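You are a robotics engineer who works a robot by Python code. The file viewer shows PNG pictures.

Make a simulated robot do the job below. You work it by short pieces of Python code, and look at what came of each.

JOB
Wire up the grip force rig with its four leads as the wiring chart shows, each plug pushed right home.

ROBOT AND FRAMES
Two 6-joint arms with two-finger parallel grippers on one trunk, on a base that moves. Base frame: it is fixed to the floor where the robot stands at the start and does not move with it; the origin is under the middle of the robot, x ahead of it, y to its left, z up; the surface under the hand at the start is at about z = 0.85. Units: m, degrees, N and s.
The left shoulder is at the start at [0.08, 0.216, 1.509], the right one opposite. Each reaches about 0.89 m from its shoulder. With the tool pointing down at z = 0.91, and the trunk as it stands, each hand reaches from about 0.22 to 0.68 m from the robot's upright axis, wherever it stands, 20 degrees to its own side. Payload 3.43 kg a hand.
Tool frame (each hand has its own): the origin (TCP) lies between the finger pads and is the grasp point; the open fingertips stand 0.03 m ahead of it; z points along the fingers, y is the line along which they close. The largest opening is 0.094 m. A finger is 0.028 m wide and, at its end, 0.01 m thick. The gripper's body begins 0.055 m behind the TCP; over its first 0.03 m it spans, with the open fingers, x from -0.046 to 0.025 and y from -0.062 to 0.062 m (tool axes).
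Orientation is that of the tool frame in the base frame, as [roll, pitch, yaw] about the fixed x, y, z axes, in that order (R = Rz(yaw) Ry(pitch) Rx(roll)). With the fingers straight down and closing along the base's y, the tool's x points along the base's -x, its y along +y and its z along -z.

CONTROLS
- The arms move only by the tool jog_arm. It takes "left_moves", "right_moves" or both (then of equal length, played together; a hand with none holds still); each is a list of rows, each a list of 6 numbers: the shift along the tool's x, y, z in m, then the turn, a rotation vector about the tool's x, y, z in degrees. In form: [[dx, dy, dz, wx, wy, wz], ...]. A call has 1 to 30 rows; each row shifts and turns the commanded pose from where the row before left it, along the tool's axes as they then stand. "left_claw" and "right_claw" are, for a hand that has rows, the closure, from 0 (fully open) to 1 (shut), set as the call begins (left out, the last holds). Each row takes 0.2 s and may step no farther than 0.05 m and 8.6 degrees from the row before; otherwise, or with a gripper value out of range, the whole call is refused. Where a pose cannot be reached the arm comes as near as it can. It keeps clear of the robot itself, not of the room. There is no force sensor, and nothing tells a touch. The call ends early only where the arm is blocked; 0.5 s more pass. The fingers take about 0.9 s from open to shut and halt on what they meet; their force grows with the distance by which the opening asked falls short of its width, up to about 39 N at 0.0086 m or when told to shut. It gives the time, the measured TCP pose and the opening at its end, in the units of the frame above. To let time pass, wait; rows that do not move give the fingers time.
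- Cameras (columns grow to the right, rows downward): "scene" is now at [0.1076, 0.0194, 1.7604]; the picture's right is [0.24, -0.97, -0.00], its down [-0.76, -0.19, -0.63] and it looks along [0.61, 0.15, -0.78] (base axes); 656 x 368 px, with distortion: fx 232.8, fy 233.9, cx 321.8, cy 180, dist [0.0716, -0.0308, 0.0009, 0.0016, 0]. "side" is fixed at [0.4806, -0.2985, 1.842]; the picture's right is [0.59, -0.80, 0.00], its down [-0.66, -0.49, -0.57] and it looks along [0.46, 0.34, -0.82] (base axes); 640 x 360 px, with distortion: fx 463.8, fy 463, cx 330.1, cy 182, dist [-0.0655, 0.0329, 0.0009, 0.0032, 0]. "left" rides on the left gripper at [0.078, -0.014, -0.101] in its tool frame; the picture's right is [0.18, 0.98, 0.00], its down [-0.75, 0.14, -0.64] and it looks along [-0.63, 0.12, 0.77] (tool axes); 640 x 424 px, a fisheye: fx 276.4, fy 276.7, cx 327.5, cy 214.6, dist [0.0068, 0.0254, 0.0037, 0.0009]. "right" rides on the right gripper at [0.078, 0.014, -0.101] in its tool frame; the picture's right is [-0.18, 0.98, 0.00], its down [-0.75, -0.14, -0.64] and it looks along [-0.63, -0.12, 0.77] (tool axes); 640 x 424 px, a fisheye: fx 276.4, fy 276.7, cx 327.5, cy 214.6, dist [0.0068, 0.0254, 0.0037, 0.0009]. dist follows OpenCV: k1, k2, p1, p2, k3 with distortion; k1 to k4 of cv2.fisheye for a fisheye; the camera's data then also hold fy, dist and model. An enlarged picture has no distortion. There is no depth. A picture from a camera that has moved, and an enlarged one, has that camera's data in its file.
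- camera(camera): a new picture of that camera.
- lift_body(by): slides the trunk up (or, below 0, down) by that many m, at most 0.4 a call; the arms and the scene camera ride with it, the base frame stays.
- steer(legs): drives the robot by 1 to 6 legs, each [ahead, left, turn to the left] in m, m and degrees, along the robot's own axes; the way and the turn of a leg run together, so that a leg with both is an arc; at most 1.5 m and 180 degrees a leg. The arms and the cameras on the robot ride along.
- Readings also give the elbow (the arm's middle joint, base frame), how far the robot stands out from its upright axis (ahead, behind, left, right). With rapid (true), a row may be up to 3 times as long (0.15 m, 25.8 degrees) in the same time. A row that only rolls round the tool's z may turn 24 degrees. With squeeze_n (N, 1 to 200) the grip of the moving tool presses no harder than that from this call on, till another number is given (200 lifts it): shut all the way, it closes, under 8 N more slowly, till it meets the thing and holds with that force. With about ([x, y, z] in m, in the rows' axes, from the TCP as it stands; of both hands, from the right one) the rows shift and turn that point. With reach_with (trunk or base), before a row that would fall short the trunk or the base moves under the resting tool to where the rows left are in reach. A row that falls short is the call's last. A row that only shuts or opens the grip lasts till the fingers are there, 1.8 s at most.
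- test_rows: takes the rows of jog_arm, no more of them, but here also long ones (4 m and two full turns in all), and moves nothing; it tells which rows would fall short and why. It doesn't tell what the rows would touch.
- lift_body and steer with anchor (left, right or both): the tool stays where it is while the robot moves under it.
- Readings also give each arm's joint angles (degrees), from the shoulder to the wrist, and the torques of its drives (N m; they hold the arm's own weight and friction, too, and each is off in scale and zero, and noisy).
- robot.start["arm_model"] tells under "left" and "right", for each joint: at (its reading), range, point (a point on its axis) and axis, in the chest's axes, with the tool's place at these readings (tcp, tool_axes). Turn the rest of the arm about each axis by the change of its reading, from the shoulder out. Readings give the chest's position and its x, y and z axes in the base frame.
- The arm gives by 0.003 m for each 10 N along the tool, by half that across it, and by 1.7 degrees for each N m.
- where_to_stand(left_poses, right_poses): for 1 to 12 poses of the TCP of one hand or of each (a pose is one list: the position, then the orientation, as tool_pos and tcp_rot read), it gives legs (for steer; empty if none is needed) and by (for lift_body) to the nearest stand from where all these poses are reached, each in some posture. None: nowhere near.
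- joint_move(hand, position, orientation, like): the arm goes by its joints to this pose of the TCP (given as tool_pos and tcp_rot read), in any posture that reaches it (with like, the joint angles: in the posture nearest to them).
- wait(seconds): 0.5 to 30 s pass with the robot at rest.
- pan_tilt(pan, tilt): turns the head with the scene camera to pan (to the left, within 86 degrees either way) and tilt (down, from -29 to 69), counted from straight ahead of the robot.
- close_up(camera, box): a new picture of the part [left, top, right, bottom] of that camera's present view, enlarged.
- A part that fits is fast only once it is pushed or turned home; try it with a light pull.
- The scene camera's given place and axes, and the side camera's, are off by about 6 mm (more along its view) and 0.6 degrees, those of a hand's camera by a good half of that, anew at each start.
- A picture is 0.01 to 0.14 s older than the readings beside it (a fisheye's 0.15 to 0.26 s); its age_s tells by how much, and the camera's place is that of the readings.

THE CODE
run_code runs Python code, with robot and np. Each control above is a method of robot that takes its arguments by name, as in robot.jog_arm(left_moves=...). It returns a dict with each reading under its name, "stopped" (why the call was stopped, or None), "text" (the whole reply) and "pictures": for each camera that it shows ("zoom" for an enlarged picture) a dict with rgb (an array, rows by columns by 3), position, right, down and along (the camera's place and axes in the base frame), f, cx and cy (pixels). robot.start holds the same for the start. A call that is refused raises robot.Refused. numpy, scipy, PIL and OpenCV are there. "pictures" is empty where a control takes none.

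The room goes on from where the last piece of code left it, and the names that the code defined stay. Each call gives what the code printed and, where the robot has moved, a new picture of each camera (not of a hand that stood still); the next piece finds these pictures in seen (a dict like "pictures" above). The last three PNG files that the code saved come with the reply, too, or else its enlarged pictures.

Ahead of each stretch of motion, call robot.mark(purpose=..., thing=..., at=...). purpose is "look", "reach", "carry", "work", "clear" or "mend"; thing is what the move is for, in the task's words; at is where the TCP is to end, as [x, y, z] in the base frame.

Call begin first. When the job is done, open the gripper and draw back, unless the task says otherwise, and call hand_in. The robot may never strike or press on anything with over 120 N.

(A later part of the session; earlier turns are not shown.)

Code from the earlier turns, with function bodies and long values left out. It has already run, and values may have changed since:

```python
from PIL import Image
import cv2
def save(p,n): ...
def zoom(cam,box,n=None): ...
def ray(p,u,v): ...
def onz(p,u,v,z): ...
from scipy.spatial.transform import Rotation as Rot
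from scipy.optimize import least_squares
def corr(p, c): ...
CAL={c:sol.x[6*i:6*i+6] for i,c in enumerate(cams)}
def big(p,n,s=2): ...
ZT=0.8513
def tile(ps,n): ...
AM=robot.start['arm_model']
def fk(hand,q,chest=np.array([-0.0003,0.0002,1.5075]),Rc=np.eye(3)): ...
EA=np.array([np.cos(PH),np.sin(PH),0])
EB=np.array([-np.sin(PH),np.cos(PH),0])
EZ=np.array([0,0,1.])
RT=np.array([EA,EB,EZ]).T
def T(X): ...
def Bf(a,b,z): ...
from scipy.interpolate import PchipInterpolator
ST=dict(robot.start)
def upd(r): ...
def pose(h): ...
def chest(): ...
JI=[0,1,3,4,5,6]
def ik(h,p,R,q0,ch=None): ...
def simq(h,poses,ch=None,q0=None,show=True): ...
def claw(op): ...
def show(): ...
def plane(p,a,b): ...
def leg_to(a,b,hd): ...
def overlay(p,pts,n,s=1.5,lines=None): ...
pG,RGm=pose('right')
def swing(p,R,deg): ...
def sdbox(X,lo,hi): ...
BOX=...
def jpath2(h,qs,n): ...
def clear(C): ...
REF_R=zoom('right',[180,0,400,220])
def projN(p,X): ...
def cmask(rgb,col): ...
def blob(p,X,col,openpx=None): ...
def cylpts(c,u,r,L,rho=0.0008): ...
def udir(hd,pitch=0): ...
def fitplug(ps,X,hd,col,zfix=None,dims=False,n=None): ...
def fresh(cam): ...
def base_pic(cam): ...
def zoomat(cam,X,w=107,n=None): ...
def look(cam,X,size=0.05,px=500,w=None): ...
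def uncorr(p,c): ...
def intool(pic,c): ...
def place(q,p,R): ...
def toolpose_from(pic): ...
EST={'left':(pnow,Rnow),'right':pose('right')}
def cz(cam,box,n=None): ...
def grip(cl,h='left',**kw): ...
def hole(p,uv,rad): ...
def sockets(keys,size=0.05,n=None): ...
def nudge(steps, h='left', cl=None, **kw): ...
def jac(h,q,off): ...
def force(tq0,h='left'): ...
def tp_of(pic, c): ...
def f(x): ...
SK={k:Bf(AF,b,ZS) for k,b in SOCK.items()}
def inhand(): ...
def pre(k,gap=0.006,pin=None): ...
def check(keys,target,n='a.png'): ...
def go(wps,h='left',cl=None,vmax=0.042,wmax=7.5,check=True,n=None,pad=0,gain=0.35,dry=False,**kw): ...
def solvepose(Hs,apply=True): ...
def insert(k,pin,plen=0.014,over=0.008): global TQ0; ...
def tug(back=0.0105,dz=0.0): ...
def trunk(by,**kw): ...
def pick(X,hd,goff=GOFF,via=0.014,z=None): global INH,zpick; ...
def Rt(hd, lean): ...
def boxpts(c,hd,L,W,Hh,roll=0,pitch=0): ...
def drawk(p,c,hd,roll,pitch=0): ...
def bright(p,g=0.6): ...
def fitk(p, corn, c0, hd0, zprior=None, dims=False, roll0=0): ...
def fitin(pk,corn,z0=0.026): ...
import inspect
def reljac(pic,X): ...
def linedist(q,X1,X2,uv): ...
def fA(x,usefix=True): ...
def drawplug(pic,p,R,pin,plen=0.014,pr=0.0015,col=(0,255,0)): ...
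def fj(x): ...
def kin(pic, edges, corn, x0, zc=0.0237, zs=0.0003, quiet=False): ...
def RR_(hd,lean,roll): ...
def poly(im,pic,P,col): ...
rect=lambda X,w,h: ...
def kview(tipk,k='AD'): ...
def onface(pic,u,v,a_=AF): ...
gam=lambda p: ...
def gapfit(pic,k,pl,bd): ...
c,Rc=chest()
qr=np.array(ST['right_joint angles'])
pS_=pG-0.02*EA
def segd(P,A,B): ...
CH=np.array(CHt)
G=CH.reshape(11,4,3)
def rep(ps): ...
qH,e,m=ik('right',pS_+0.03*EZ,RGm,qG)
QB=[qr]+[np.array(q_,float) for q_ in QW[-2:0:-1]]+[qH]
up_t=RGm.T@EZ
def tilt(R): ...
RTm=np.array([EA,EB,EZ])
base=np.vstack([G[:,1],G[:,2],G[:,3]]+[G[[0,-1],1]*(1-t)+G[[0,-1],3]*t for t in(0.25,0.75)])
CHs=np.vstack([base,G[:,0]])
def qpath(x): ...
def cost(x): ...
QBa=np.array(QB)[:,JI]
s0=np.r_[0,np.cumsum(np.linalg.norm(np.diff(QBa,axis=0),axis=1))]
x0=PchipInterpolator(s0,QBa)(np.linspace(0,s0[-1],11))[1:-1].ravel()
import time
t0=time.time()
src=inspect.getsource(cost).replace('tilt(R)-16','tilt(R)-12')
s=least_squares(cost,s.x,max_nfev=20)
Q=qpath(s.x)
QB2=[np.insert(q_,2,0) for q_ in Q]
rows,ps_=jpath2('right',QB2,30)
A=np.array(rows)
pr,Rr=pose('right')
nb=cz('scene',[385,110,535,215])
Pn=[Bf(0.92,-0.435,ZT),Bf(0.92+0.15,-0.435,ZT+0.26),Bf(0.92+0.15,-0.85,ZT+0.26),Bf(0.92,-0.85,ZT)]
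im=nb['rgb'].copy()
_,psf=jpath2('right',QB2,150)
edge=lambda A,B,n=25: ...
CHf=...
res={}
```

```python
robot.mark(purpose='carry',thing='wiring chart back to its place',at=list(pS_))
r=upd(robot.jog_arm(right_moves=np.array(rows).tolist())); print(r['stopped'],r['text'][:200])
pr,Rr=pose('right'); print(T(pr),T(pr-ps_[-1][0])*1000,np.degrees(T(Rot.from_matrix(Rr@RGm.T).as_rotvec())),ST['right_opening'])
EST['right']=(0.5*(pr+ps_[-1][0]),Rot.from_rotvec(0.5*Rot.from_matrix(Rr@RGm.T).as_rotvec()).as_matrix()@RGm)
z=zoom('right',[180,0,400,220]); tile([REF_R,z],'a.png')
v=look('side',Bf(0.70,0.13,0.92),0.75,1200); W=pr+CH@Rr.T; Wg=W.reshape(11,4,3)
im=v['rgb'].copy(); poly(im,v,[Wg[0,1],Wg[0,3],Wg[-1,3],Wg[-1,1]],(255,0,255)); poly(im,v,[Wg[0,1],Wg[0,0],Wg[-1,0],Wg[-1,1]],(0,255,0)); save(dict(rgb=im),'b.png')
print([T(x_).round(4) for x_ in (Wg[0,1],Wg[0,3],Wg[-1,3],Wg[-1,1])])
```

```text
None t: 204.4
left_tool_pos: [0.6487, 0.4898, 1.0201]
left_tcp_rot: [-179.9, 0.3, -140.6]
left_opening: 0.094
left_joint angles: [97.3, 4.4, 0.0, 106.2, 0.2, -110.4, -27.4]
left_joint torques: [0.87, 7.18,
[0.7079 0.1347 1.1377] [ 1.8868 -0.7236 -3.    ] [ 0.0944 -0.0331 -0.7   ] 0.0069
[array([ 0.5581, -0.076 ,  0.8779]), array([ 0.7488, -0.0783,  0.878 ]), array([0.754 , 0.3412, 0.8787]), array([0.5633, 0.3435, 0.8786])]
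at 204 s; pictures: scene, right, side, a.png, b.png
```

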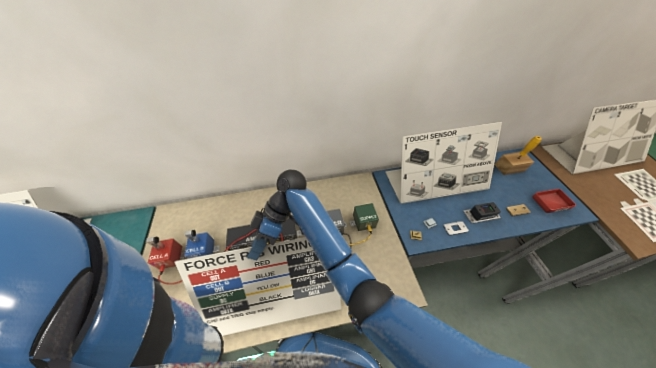

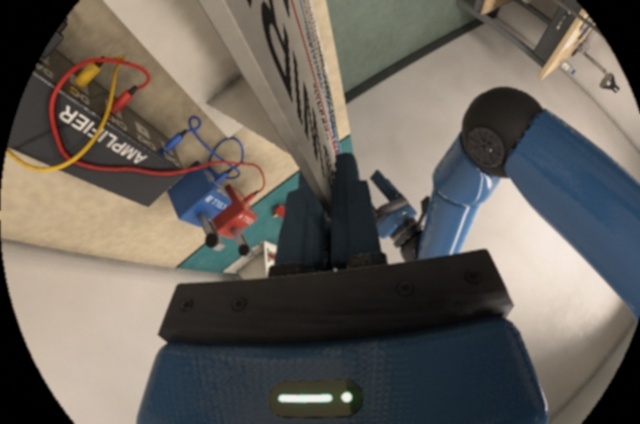

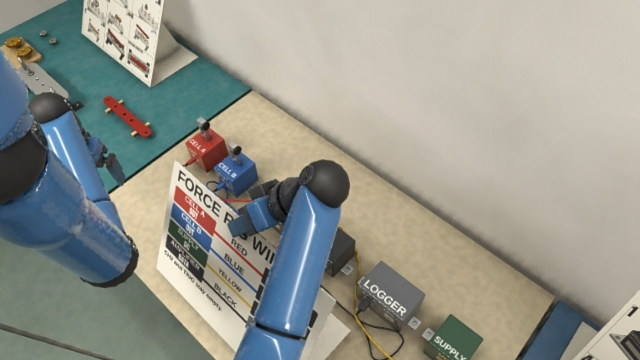

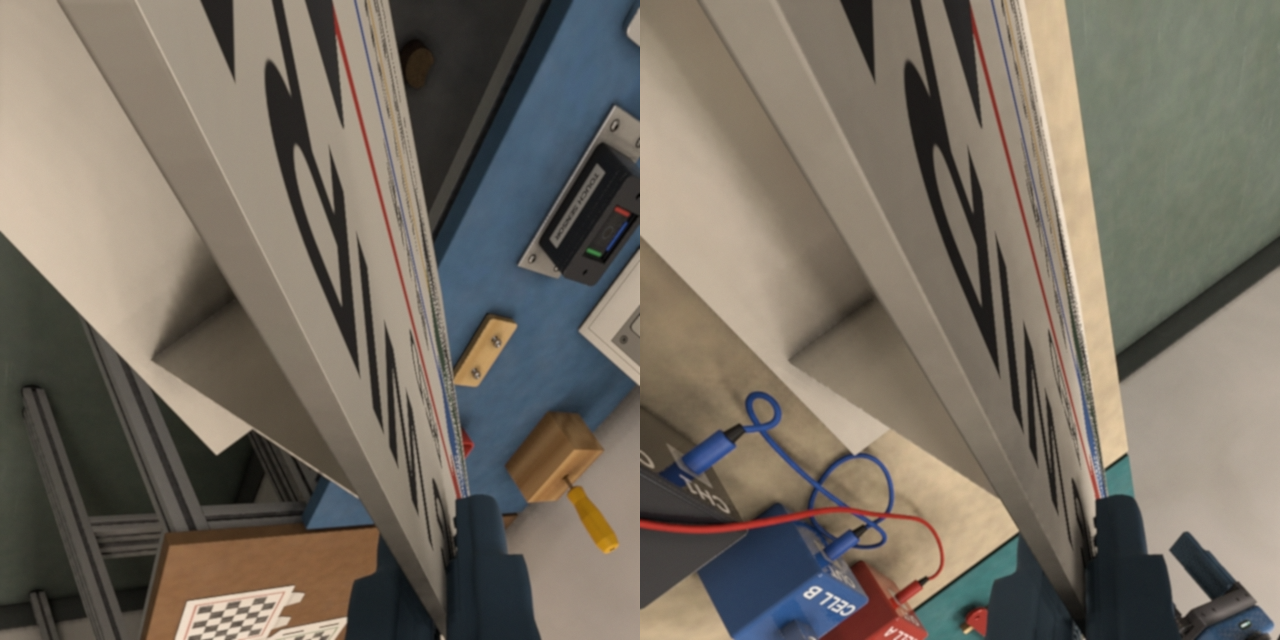

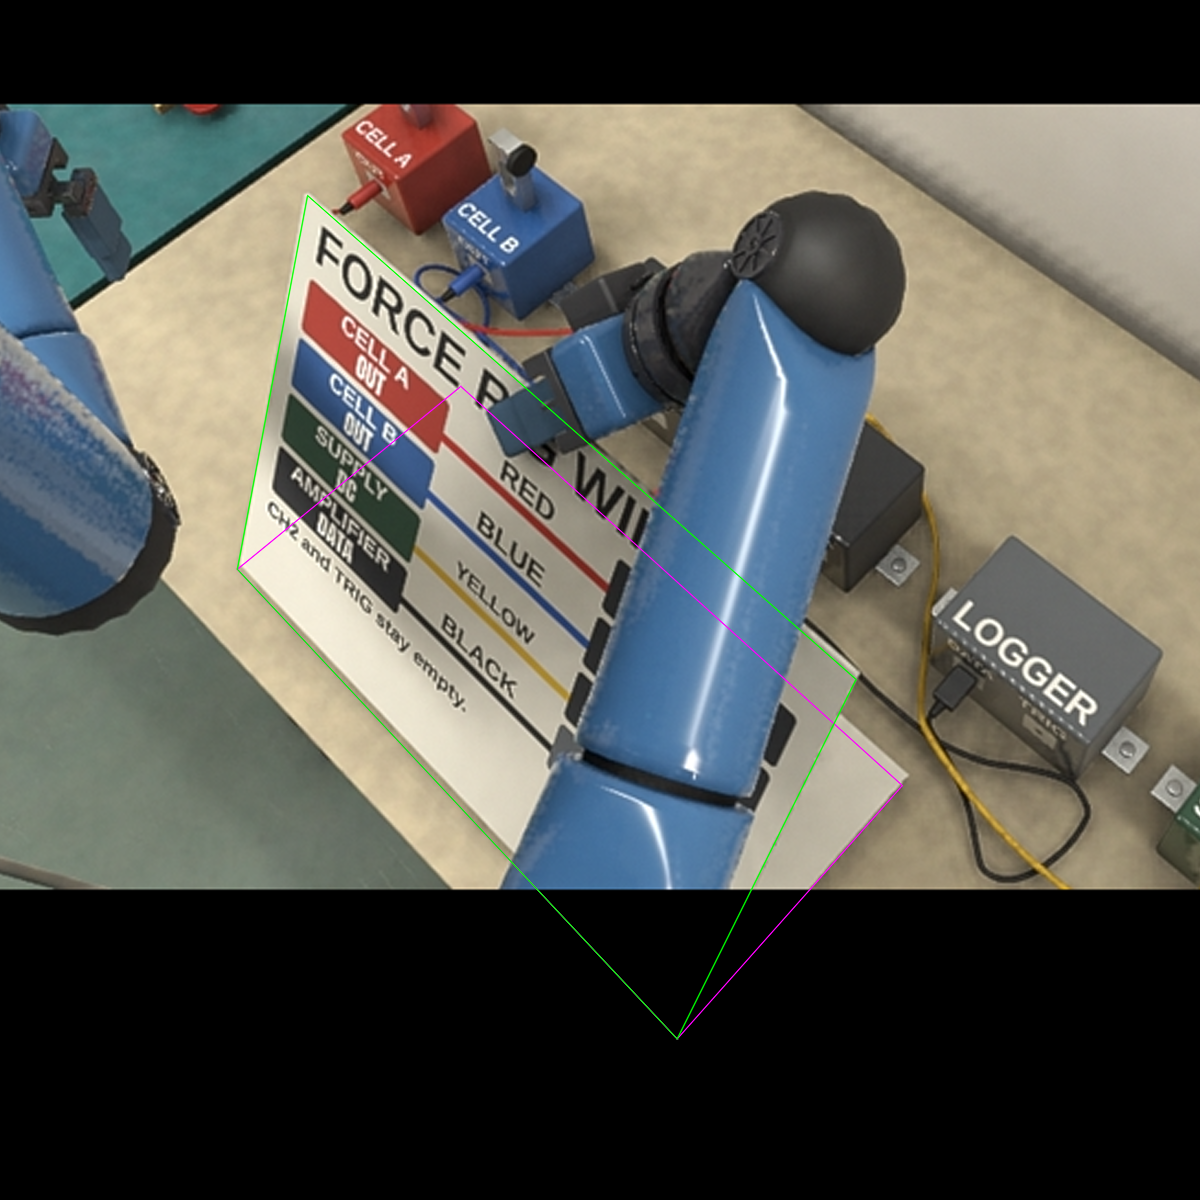

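```python
TQr=np.array(ST['right_joint torques'])
tgt=pS_-0.0008*EZ
robot.mark(purpose='carry',thing='wiring chart back to its place',at=list(tgt))
go([(tgt,RGm)],h='right',vmax=0.007,pad=1)
J=jac('right',ST['right_joint angles'],np.zeros(3)); dt=(np.array(ST['right_joint torques'])-TQr)[JI]; print(dt, T(np.linalg.lstsq(J[:3].T,dt,rcond=None)[0]))
pr,Rr=pose('right')
v=look('side',Bf(0.70,0.13,0.92),0.75,1200); Wg=(pS_+CH@RGm.T).reshape(11,4,3)
im=v['rgb'].copy(); poly(im,v,[Wg[0,1],Wg[0,3],Wg[-1,3],Wg[-1,1]],(255,0,255)); poly(im,v,[Wg[0,1],Wg[0,0],Wg[-1,0],Wg[-1,1]],(0,255,0)); save(dict(rgb=im),'b.png')
tile([look('side',Wg[0,3],0.06,600),look('side',Wg[-1,1],0.06,600),look('left',Wg[-1,1],0.08,600)],'a.png')
```

```text
right rows 7 max err 0.0000 min margin 3.8 end q [ -49.   30.    0.   74.   46. -108.  -43.] max dq [0. 0. 0. 1. 0. 1. 1.]
at [0.7089 0.1349 1.111 ] err mm [ 2.9 -0.5  1.1] [ 0.11  0.33 -0.1 ] open 0.0069 chest z 1.5047 t 206.3
[-1.22 -1.47 -0.63 -0.67 -0.22 -0.05] [-1.256   1.5505 -2.6194]
at 206 s; pictures: scene, right, side, b.png, a.png
```

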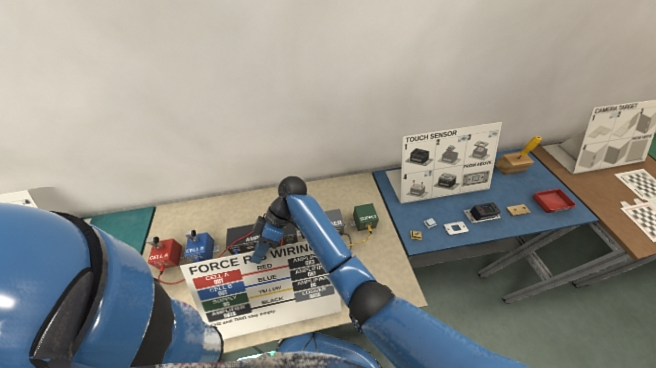

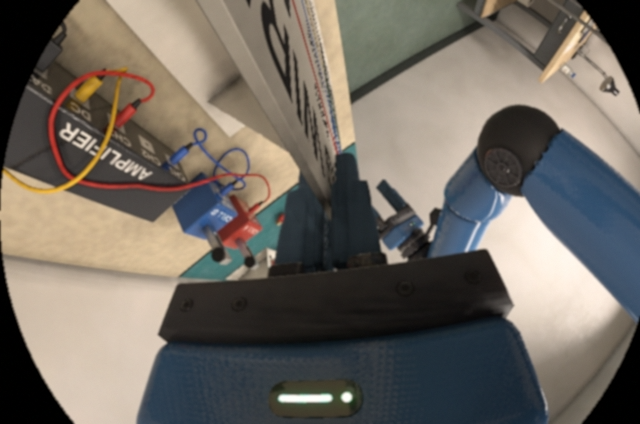

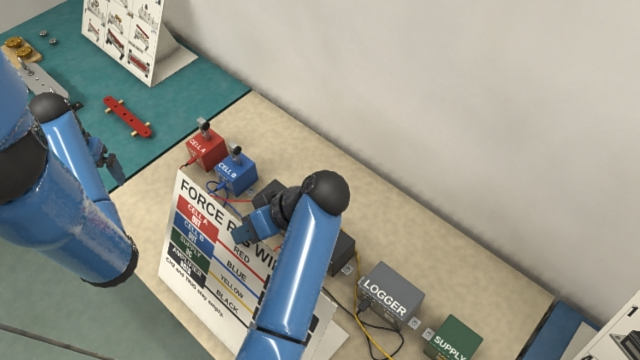

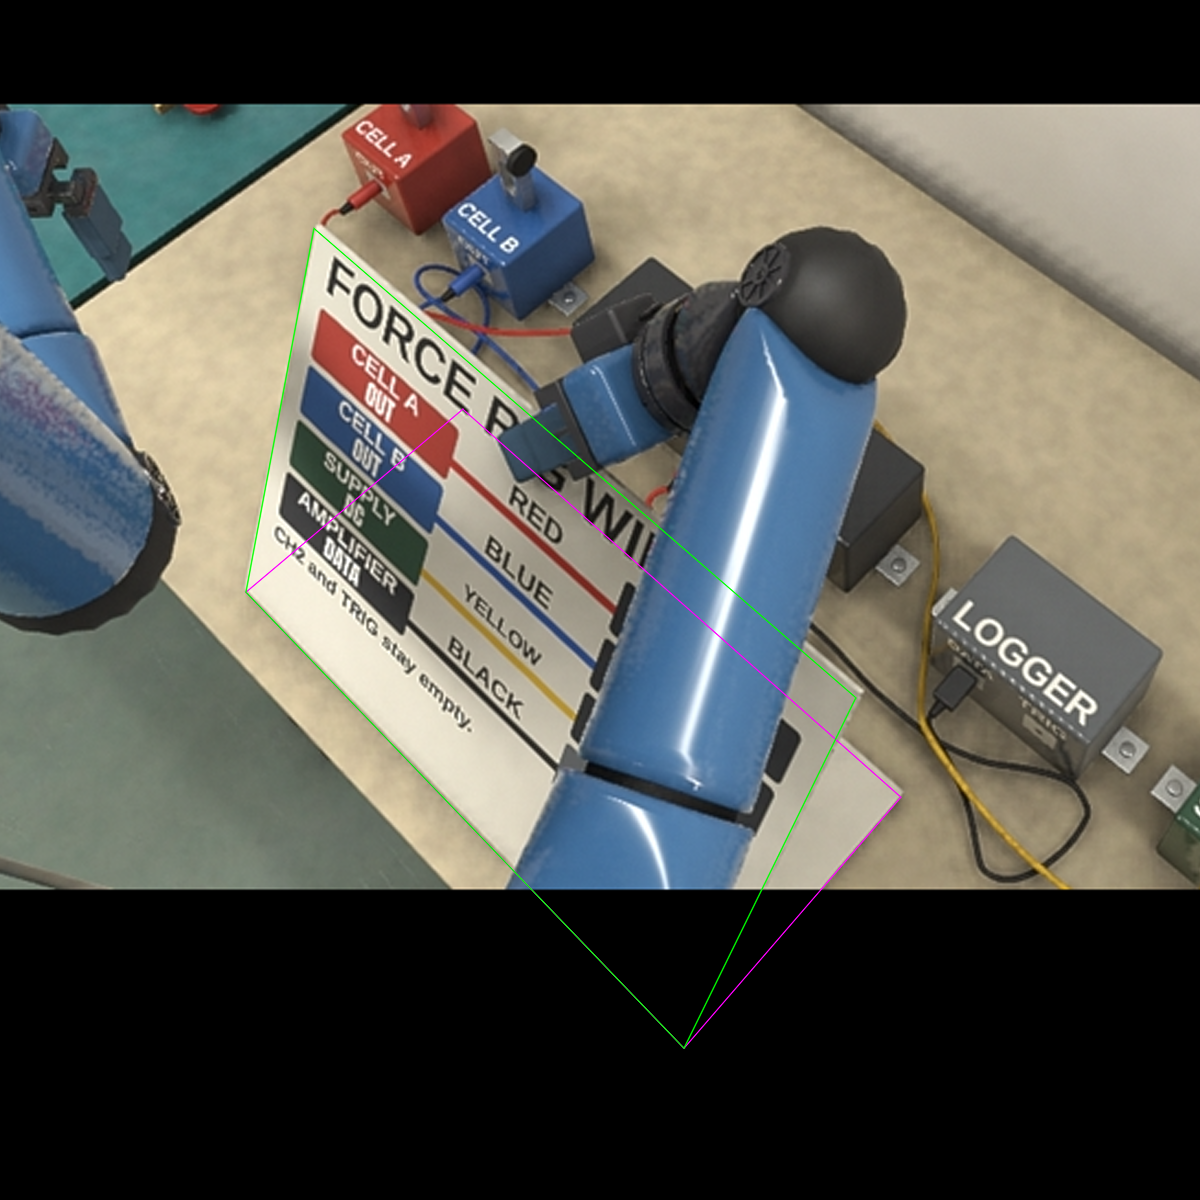

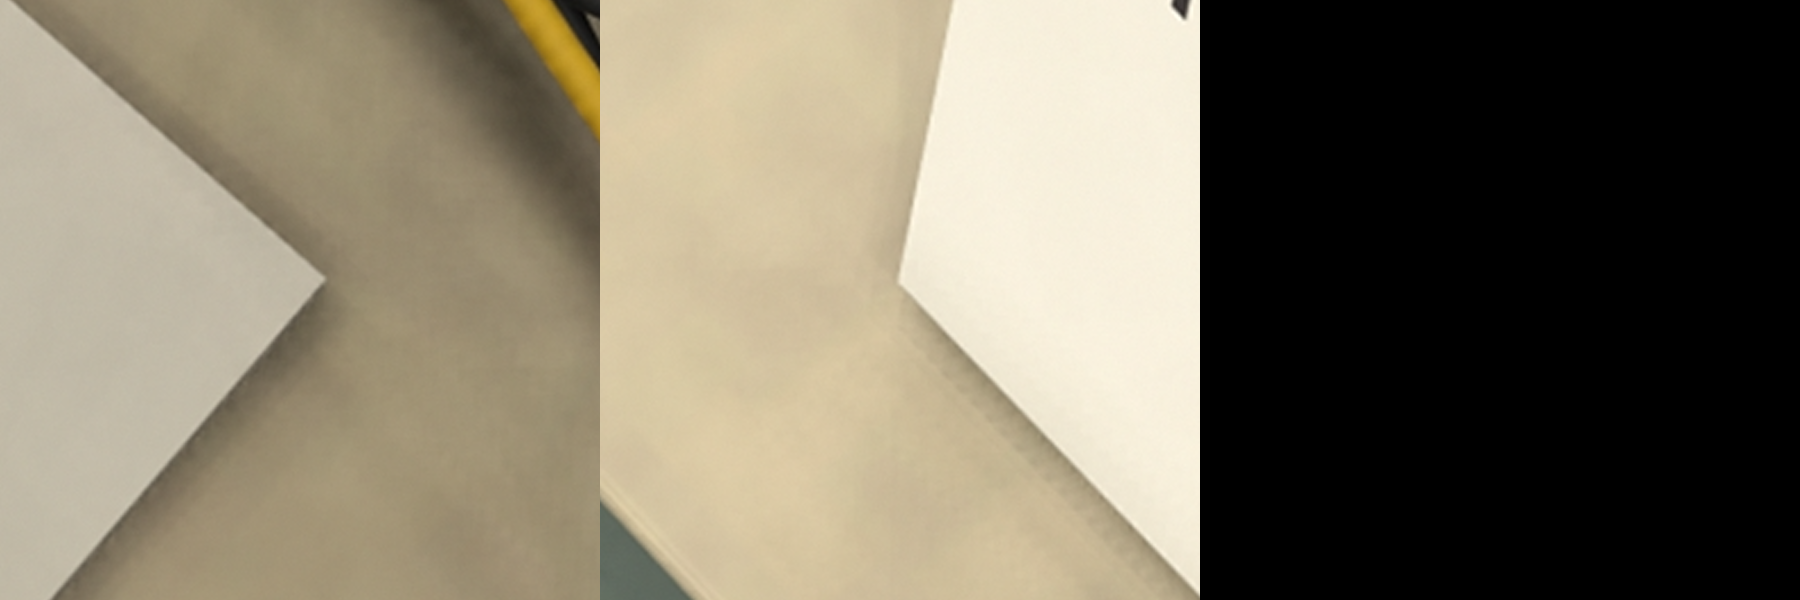

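```python
p,R=EST['right']; q0=np.array(ST['right_joint angles']); c,Rc=chest()
q1,e,m=ik('right',p-0.04*R[:,2],R,q0); print(q1.round(1),m)
QC=[q0,q1,np.array([-37,34,0,90,59,-112.3,-23.]),np.array([-13,32,0,101,62,-111,-13.])]
rows,psc=jpath2('right',QC,13)
fing=np.array([[x_,y_,z_] for x_ in(-0.016,0.016) for y_ in(-0.035,0.035) for z_ in(0.03,0,-0.03)])
upb=R.T@RT@np.array([0.495,0,0.869])
for pp,RR in psc:
    F=((pp+fing@RR.T)-p)@R; h_=F@upb; below=h_<0.02
    print(T(pp).round(3),'low %.3f'%h_.min(),'gap %.3f'%(np.abs(F[below,1]).min() if below.any() else 9))
A=np.array(rows); print(np.linalg.norm(A[:,:3],axis=1).max(),np.linalg.norm(A[:,3:],axis=1).max()); o=simq('right',psc); print(robot.test_rows(right_moves=A.tolist())['text'])
```

```text
[ -46.    32.6    0.    75.8   47.7 -112.9  -41.7] 2.1087627201624883
[0.709 0.134 1.111] low -0.033 gap 0.033
[0.713 0.127 1.119] low -0.024 gap 0.034
[0.72  0.115 1.135] low -0.006 gap 0.034
[0.735 0.105 1.158] low 0.021 gap 9.000
[0.748 0.095 1.194] low 0.060 gap 9.000
[0.758 0.082 1.228] low 0.095 gap 9.000
[0.768 0.062 1.25 ] low 0.119 gap 9.000
[0.78  0.036 1.264] low 0.138 gap 9.000
[0.79  0.006 1.276] low 0.154 gap 9.000
[ 0.8   -0.027  1.285] low 0.167 gap 9.000
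[ 0.808 -0.063  1.291] low 0.176 gap 9.000
[ 0.813 -0.097  1.292] low 0.180 gap 9.000
[ 0.816 -0.122  1.292] low 0.181 gap 9.000
[ 0.817 -0.135  1.291] low 0.181 gap 9.000
0.039301226857281685 5.936528600760713
right rows 13 max err 0.0000 min margin 2.1 end q [ -13.   32.    0.  101.   62. -111.  -13.] max dq [4. 1. 0. 5. 4. 3. 7.]
every row is in reach
at 206 s; pictures: scene, side
```

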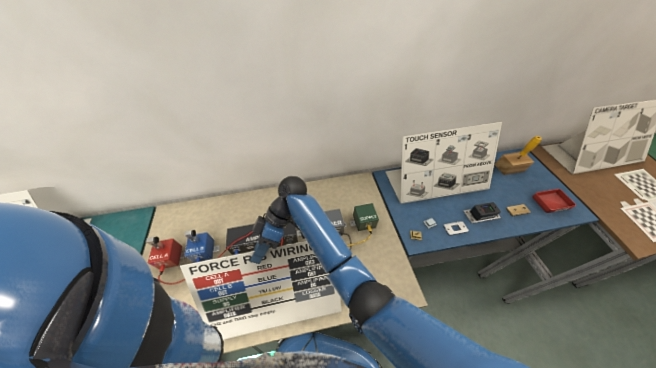

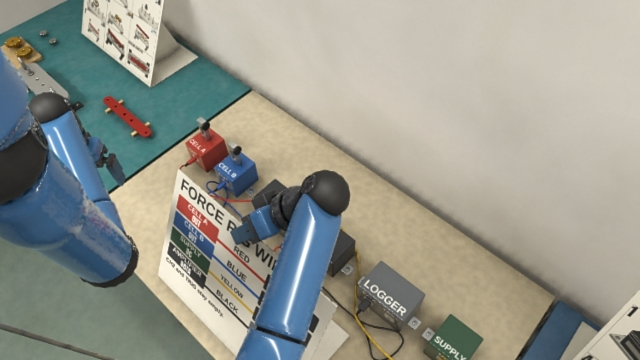

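```python
z=corr(zoom('right',[180,0,400,220]),CAL['right']); X0=onz(z,155,357,ZT+0.002); print('brace foot',T(X0))
o_,d_=ray(z,355,495); X1=o_+d_*((X0-o_)@EB)/(d_@EB); print('brace edge point',T(X1))
tipR=[p+R@np.array([x_,-0.057,0.03]) for x_ in(-0.014,0.014)]; print([T(x_) for x_ in tipR])
ok=abs(T(X0)[1]-T(tipR[0])[1])>0.04 and abs(T(X0)[1]-T(tipR[1])[1])>0.04 or T(X1)[2]<1.0
print(ok)
robot.mark(purpose='clear',thing='wiring chart',at=list(psc[-1][0]))
grip(claw(0.035),'right')
r=upd(robot.jog_arm(right_moves=A.tolist(),**({'right_claw':0.0} if ok else {}))); print(r['stopped']); show()
save(look('side',Bf(0.72,0.13,0.92),0.8,1200),'a.png'); save(look('scene',Bf(0.68,0.13,0.97),0.6,1100),'b.png')
```

```text
brace foot [0.7407 0.2569 0.8533]
brace edge point [0.6998 0.2569 0.9968]
[array([0.7482, 0.1641, 1.0676]), array([0.7403, 0.1411, 1.0537])]
True
open 0.0349 at [0.7086 0.1356 1.1114] t 207.3
None
left T [0.5991 0.5489 1.0203] open 0.094 q [  97.3    4.4    0.   106.2    0.2 -110.4  -27.4]
right T [ 0.8136 -0.1326  1.2931] open 0.0934 q [ -13.2   31.9    0.   101.6   62.1 -111.2  -13. ]
chest [0.3221 0.0293 1.5047] hd -24.92 base [0.3244, -0.0013, -30.3] t 210.3
at 210 s; pictures: scene, right, side, a.png, b.png
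```

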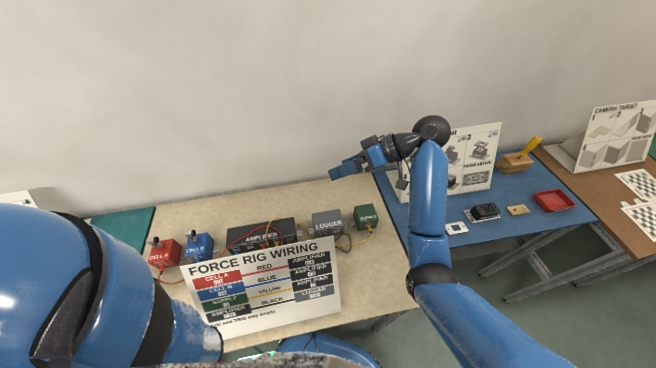

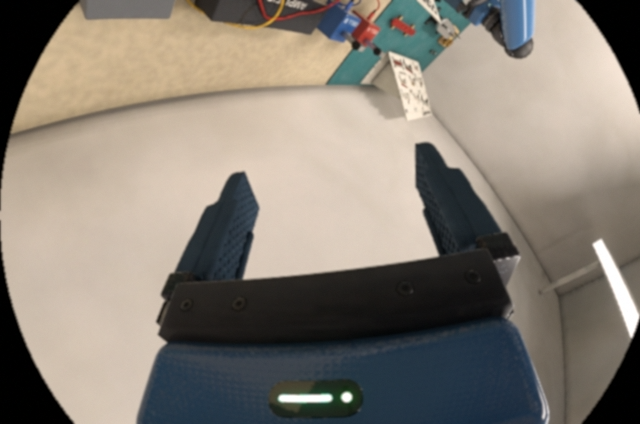

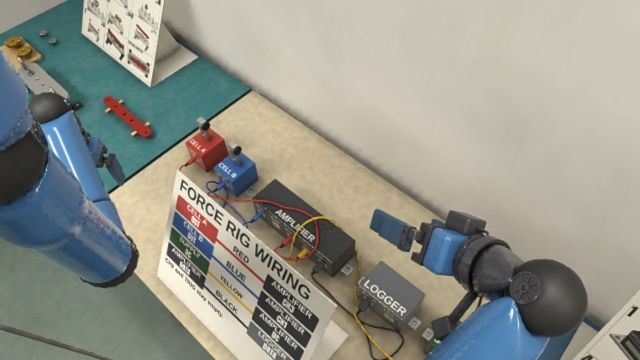

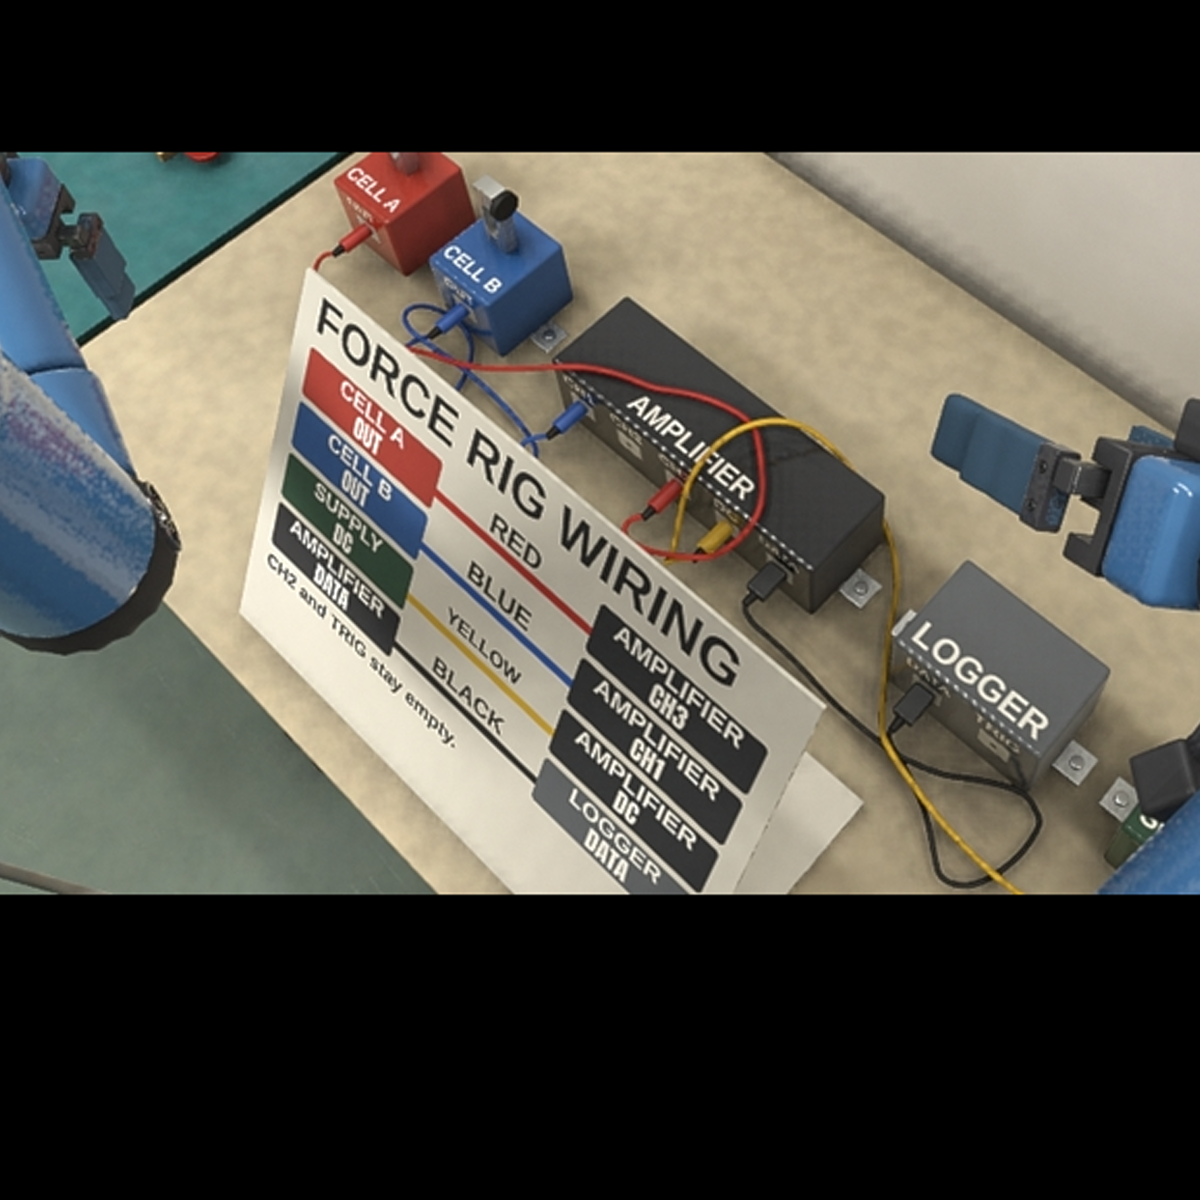

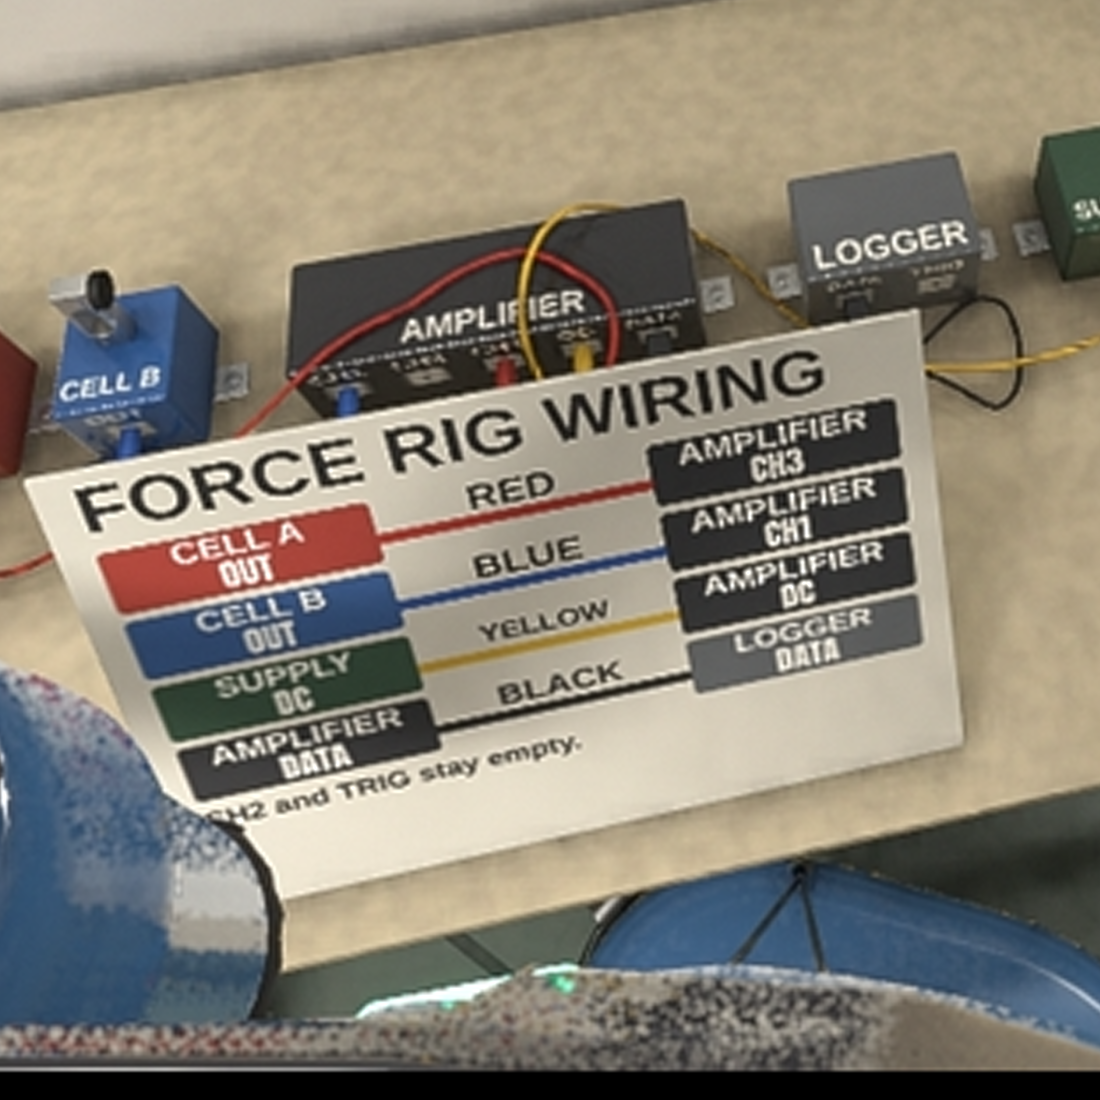

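```python
upd(robot.wait(seconds=2))
ims=[gam(look('side' if k!='SUP' else 'scene',SK[k]-0.01*EA,0.055,400)) for k in ('A','B','CH1','CH3','DC','AD','LD','SUP')]
ims=[cv2.resize(i['rgb'],(400,400)) for i in ims]
Image.fromarray(np.vstack([np.hstack(ims[:4]),np.hstack(ims[4:])])).save('a.png')
s0=robot.start['pictures']['side']['rgb']; s1=base_pic('side')['rgb']
Image.fromarray(cv2.resize(np.vstack([s0,s1]),None,fx=1.7,fy=1.7,interpolation=cv2.INTER_CUBIC)).save('b.png')
Wg=(pG+CH@RGm.T).reshape(11,4,3)
v=look('side',Bf(0.72,0.13,0.92),0.8,1200)
print('chart foot corners now',T(onz(v,240,612,ZT+0.002)),T(onz(v,864,803,ZT+0.002)),'at the start',T(Wg[-1,1]),T(Wg[0,3]))
```

```text
chart foot corners now [0.5578 0.3431 0.8533] [ 0.7517 -0.0771  0.8533] at the start [0.5787 0.342  0.8513] [ 0.7694 -0.0775  0.8513]
at 212 s; pictures: scene, side, a.png, b.png
```

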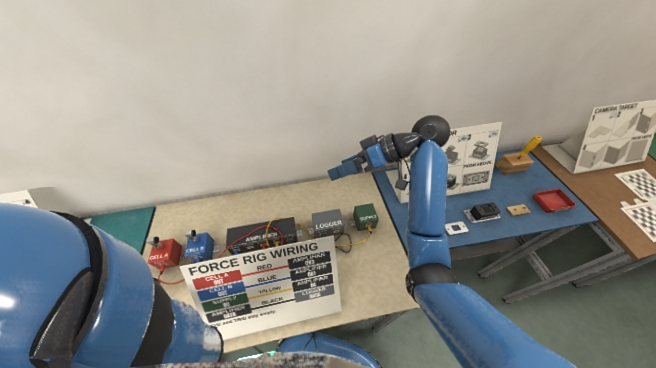

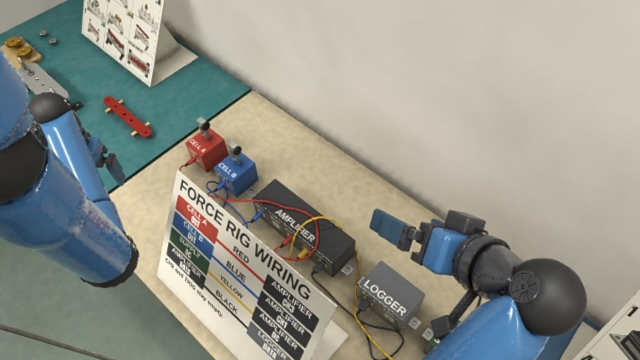

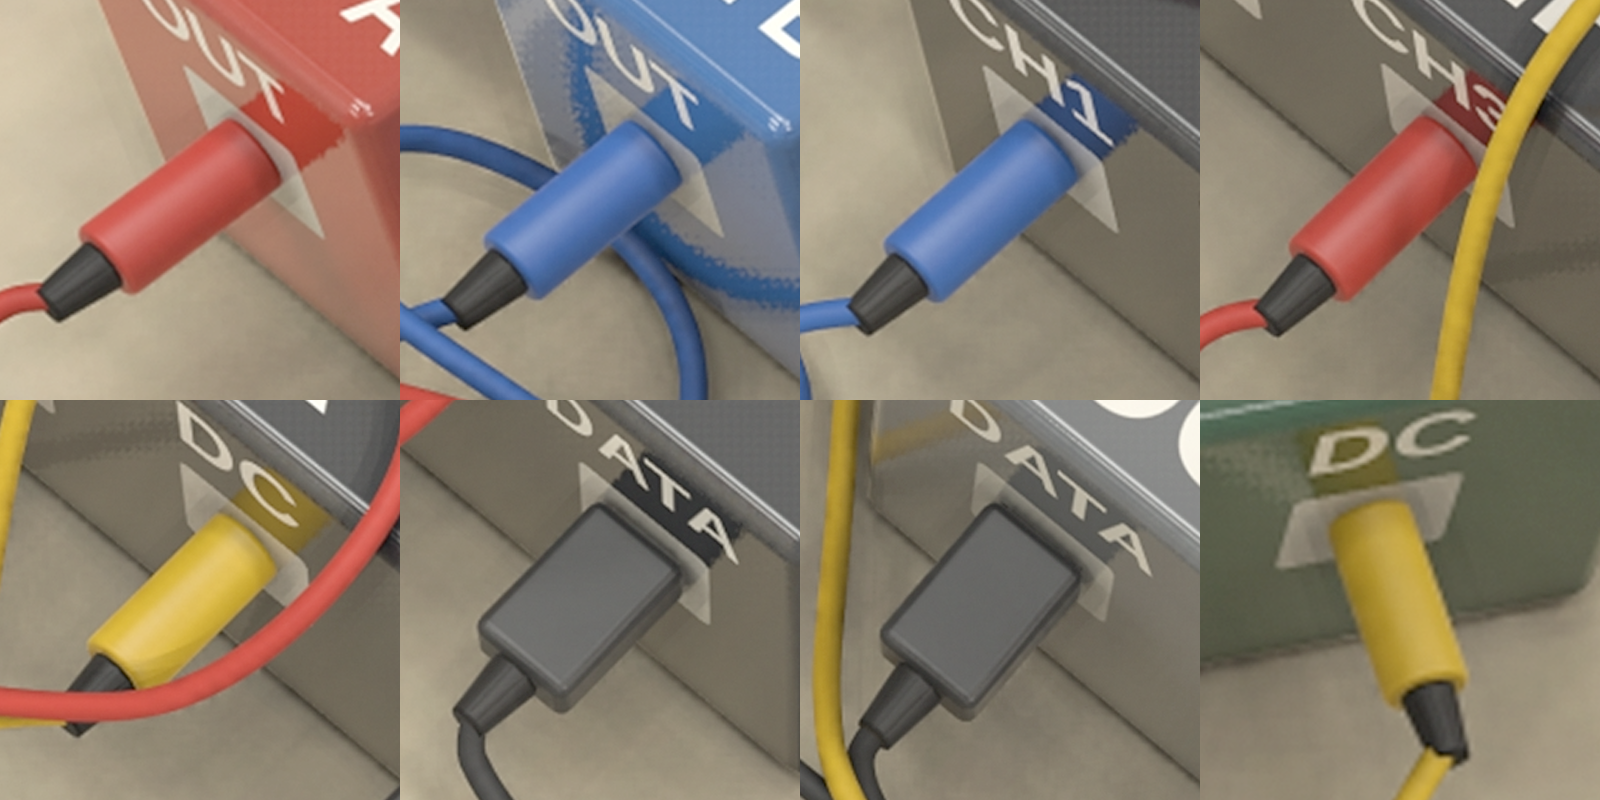

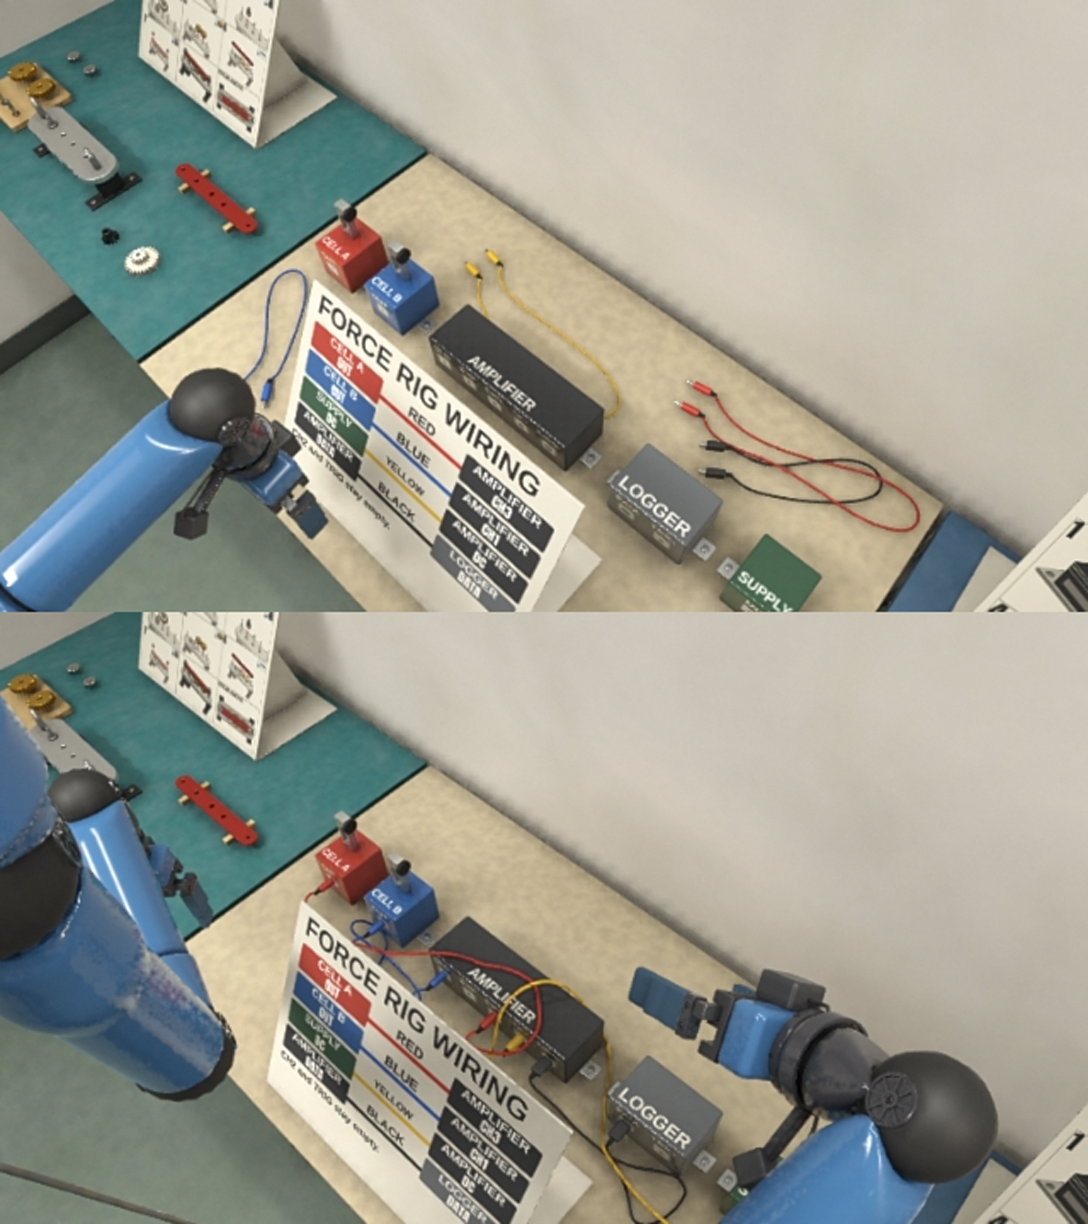

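Request:
hand_in()

```text
Handed in.
```

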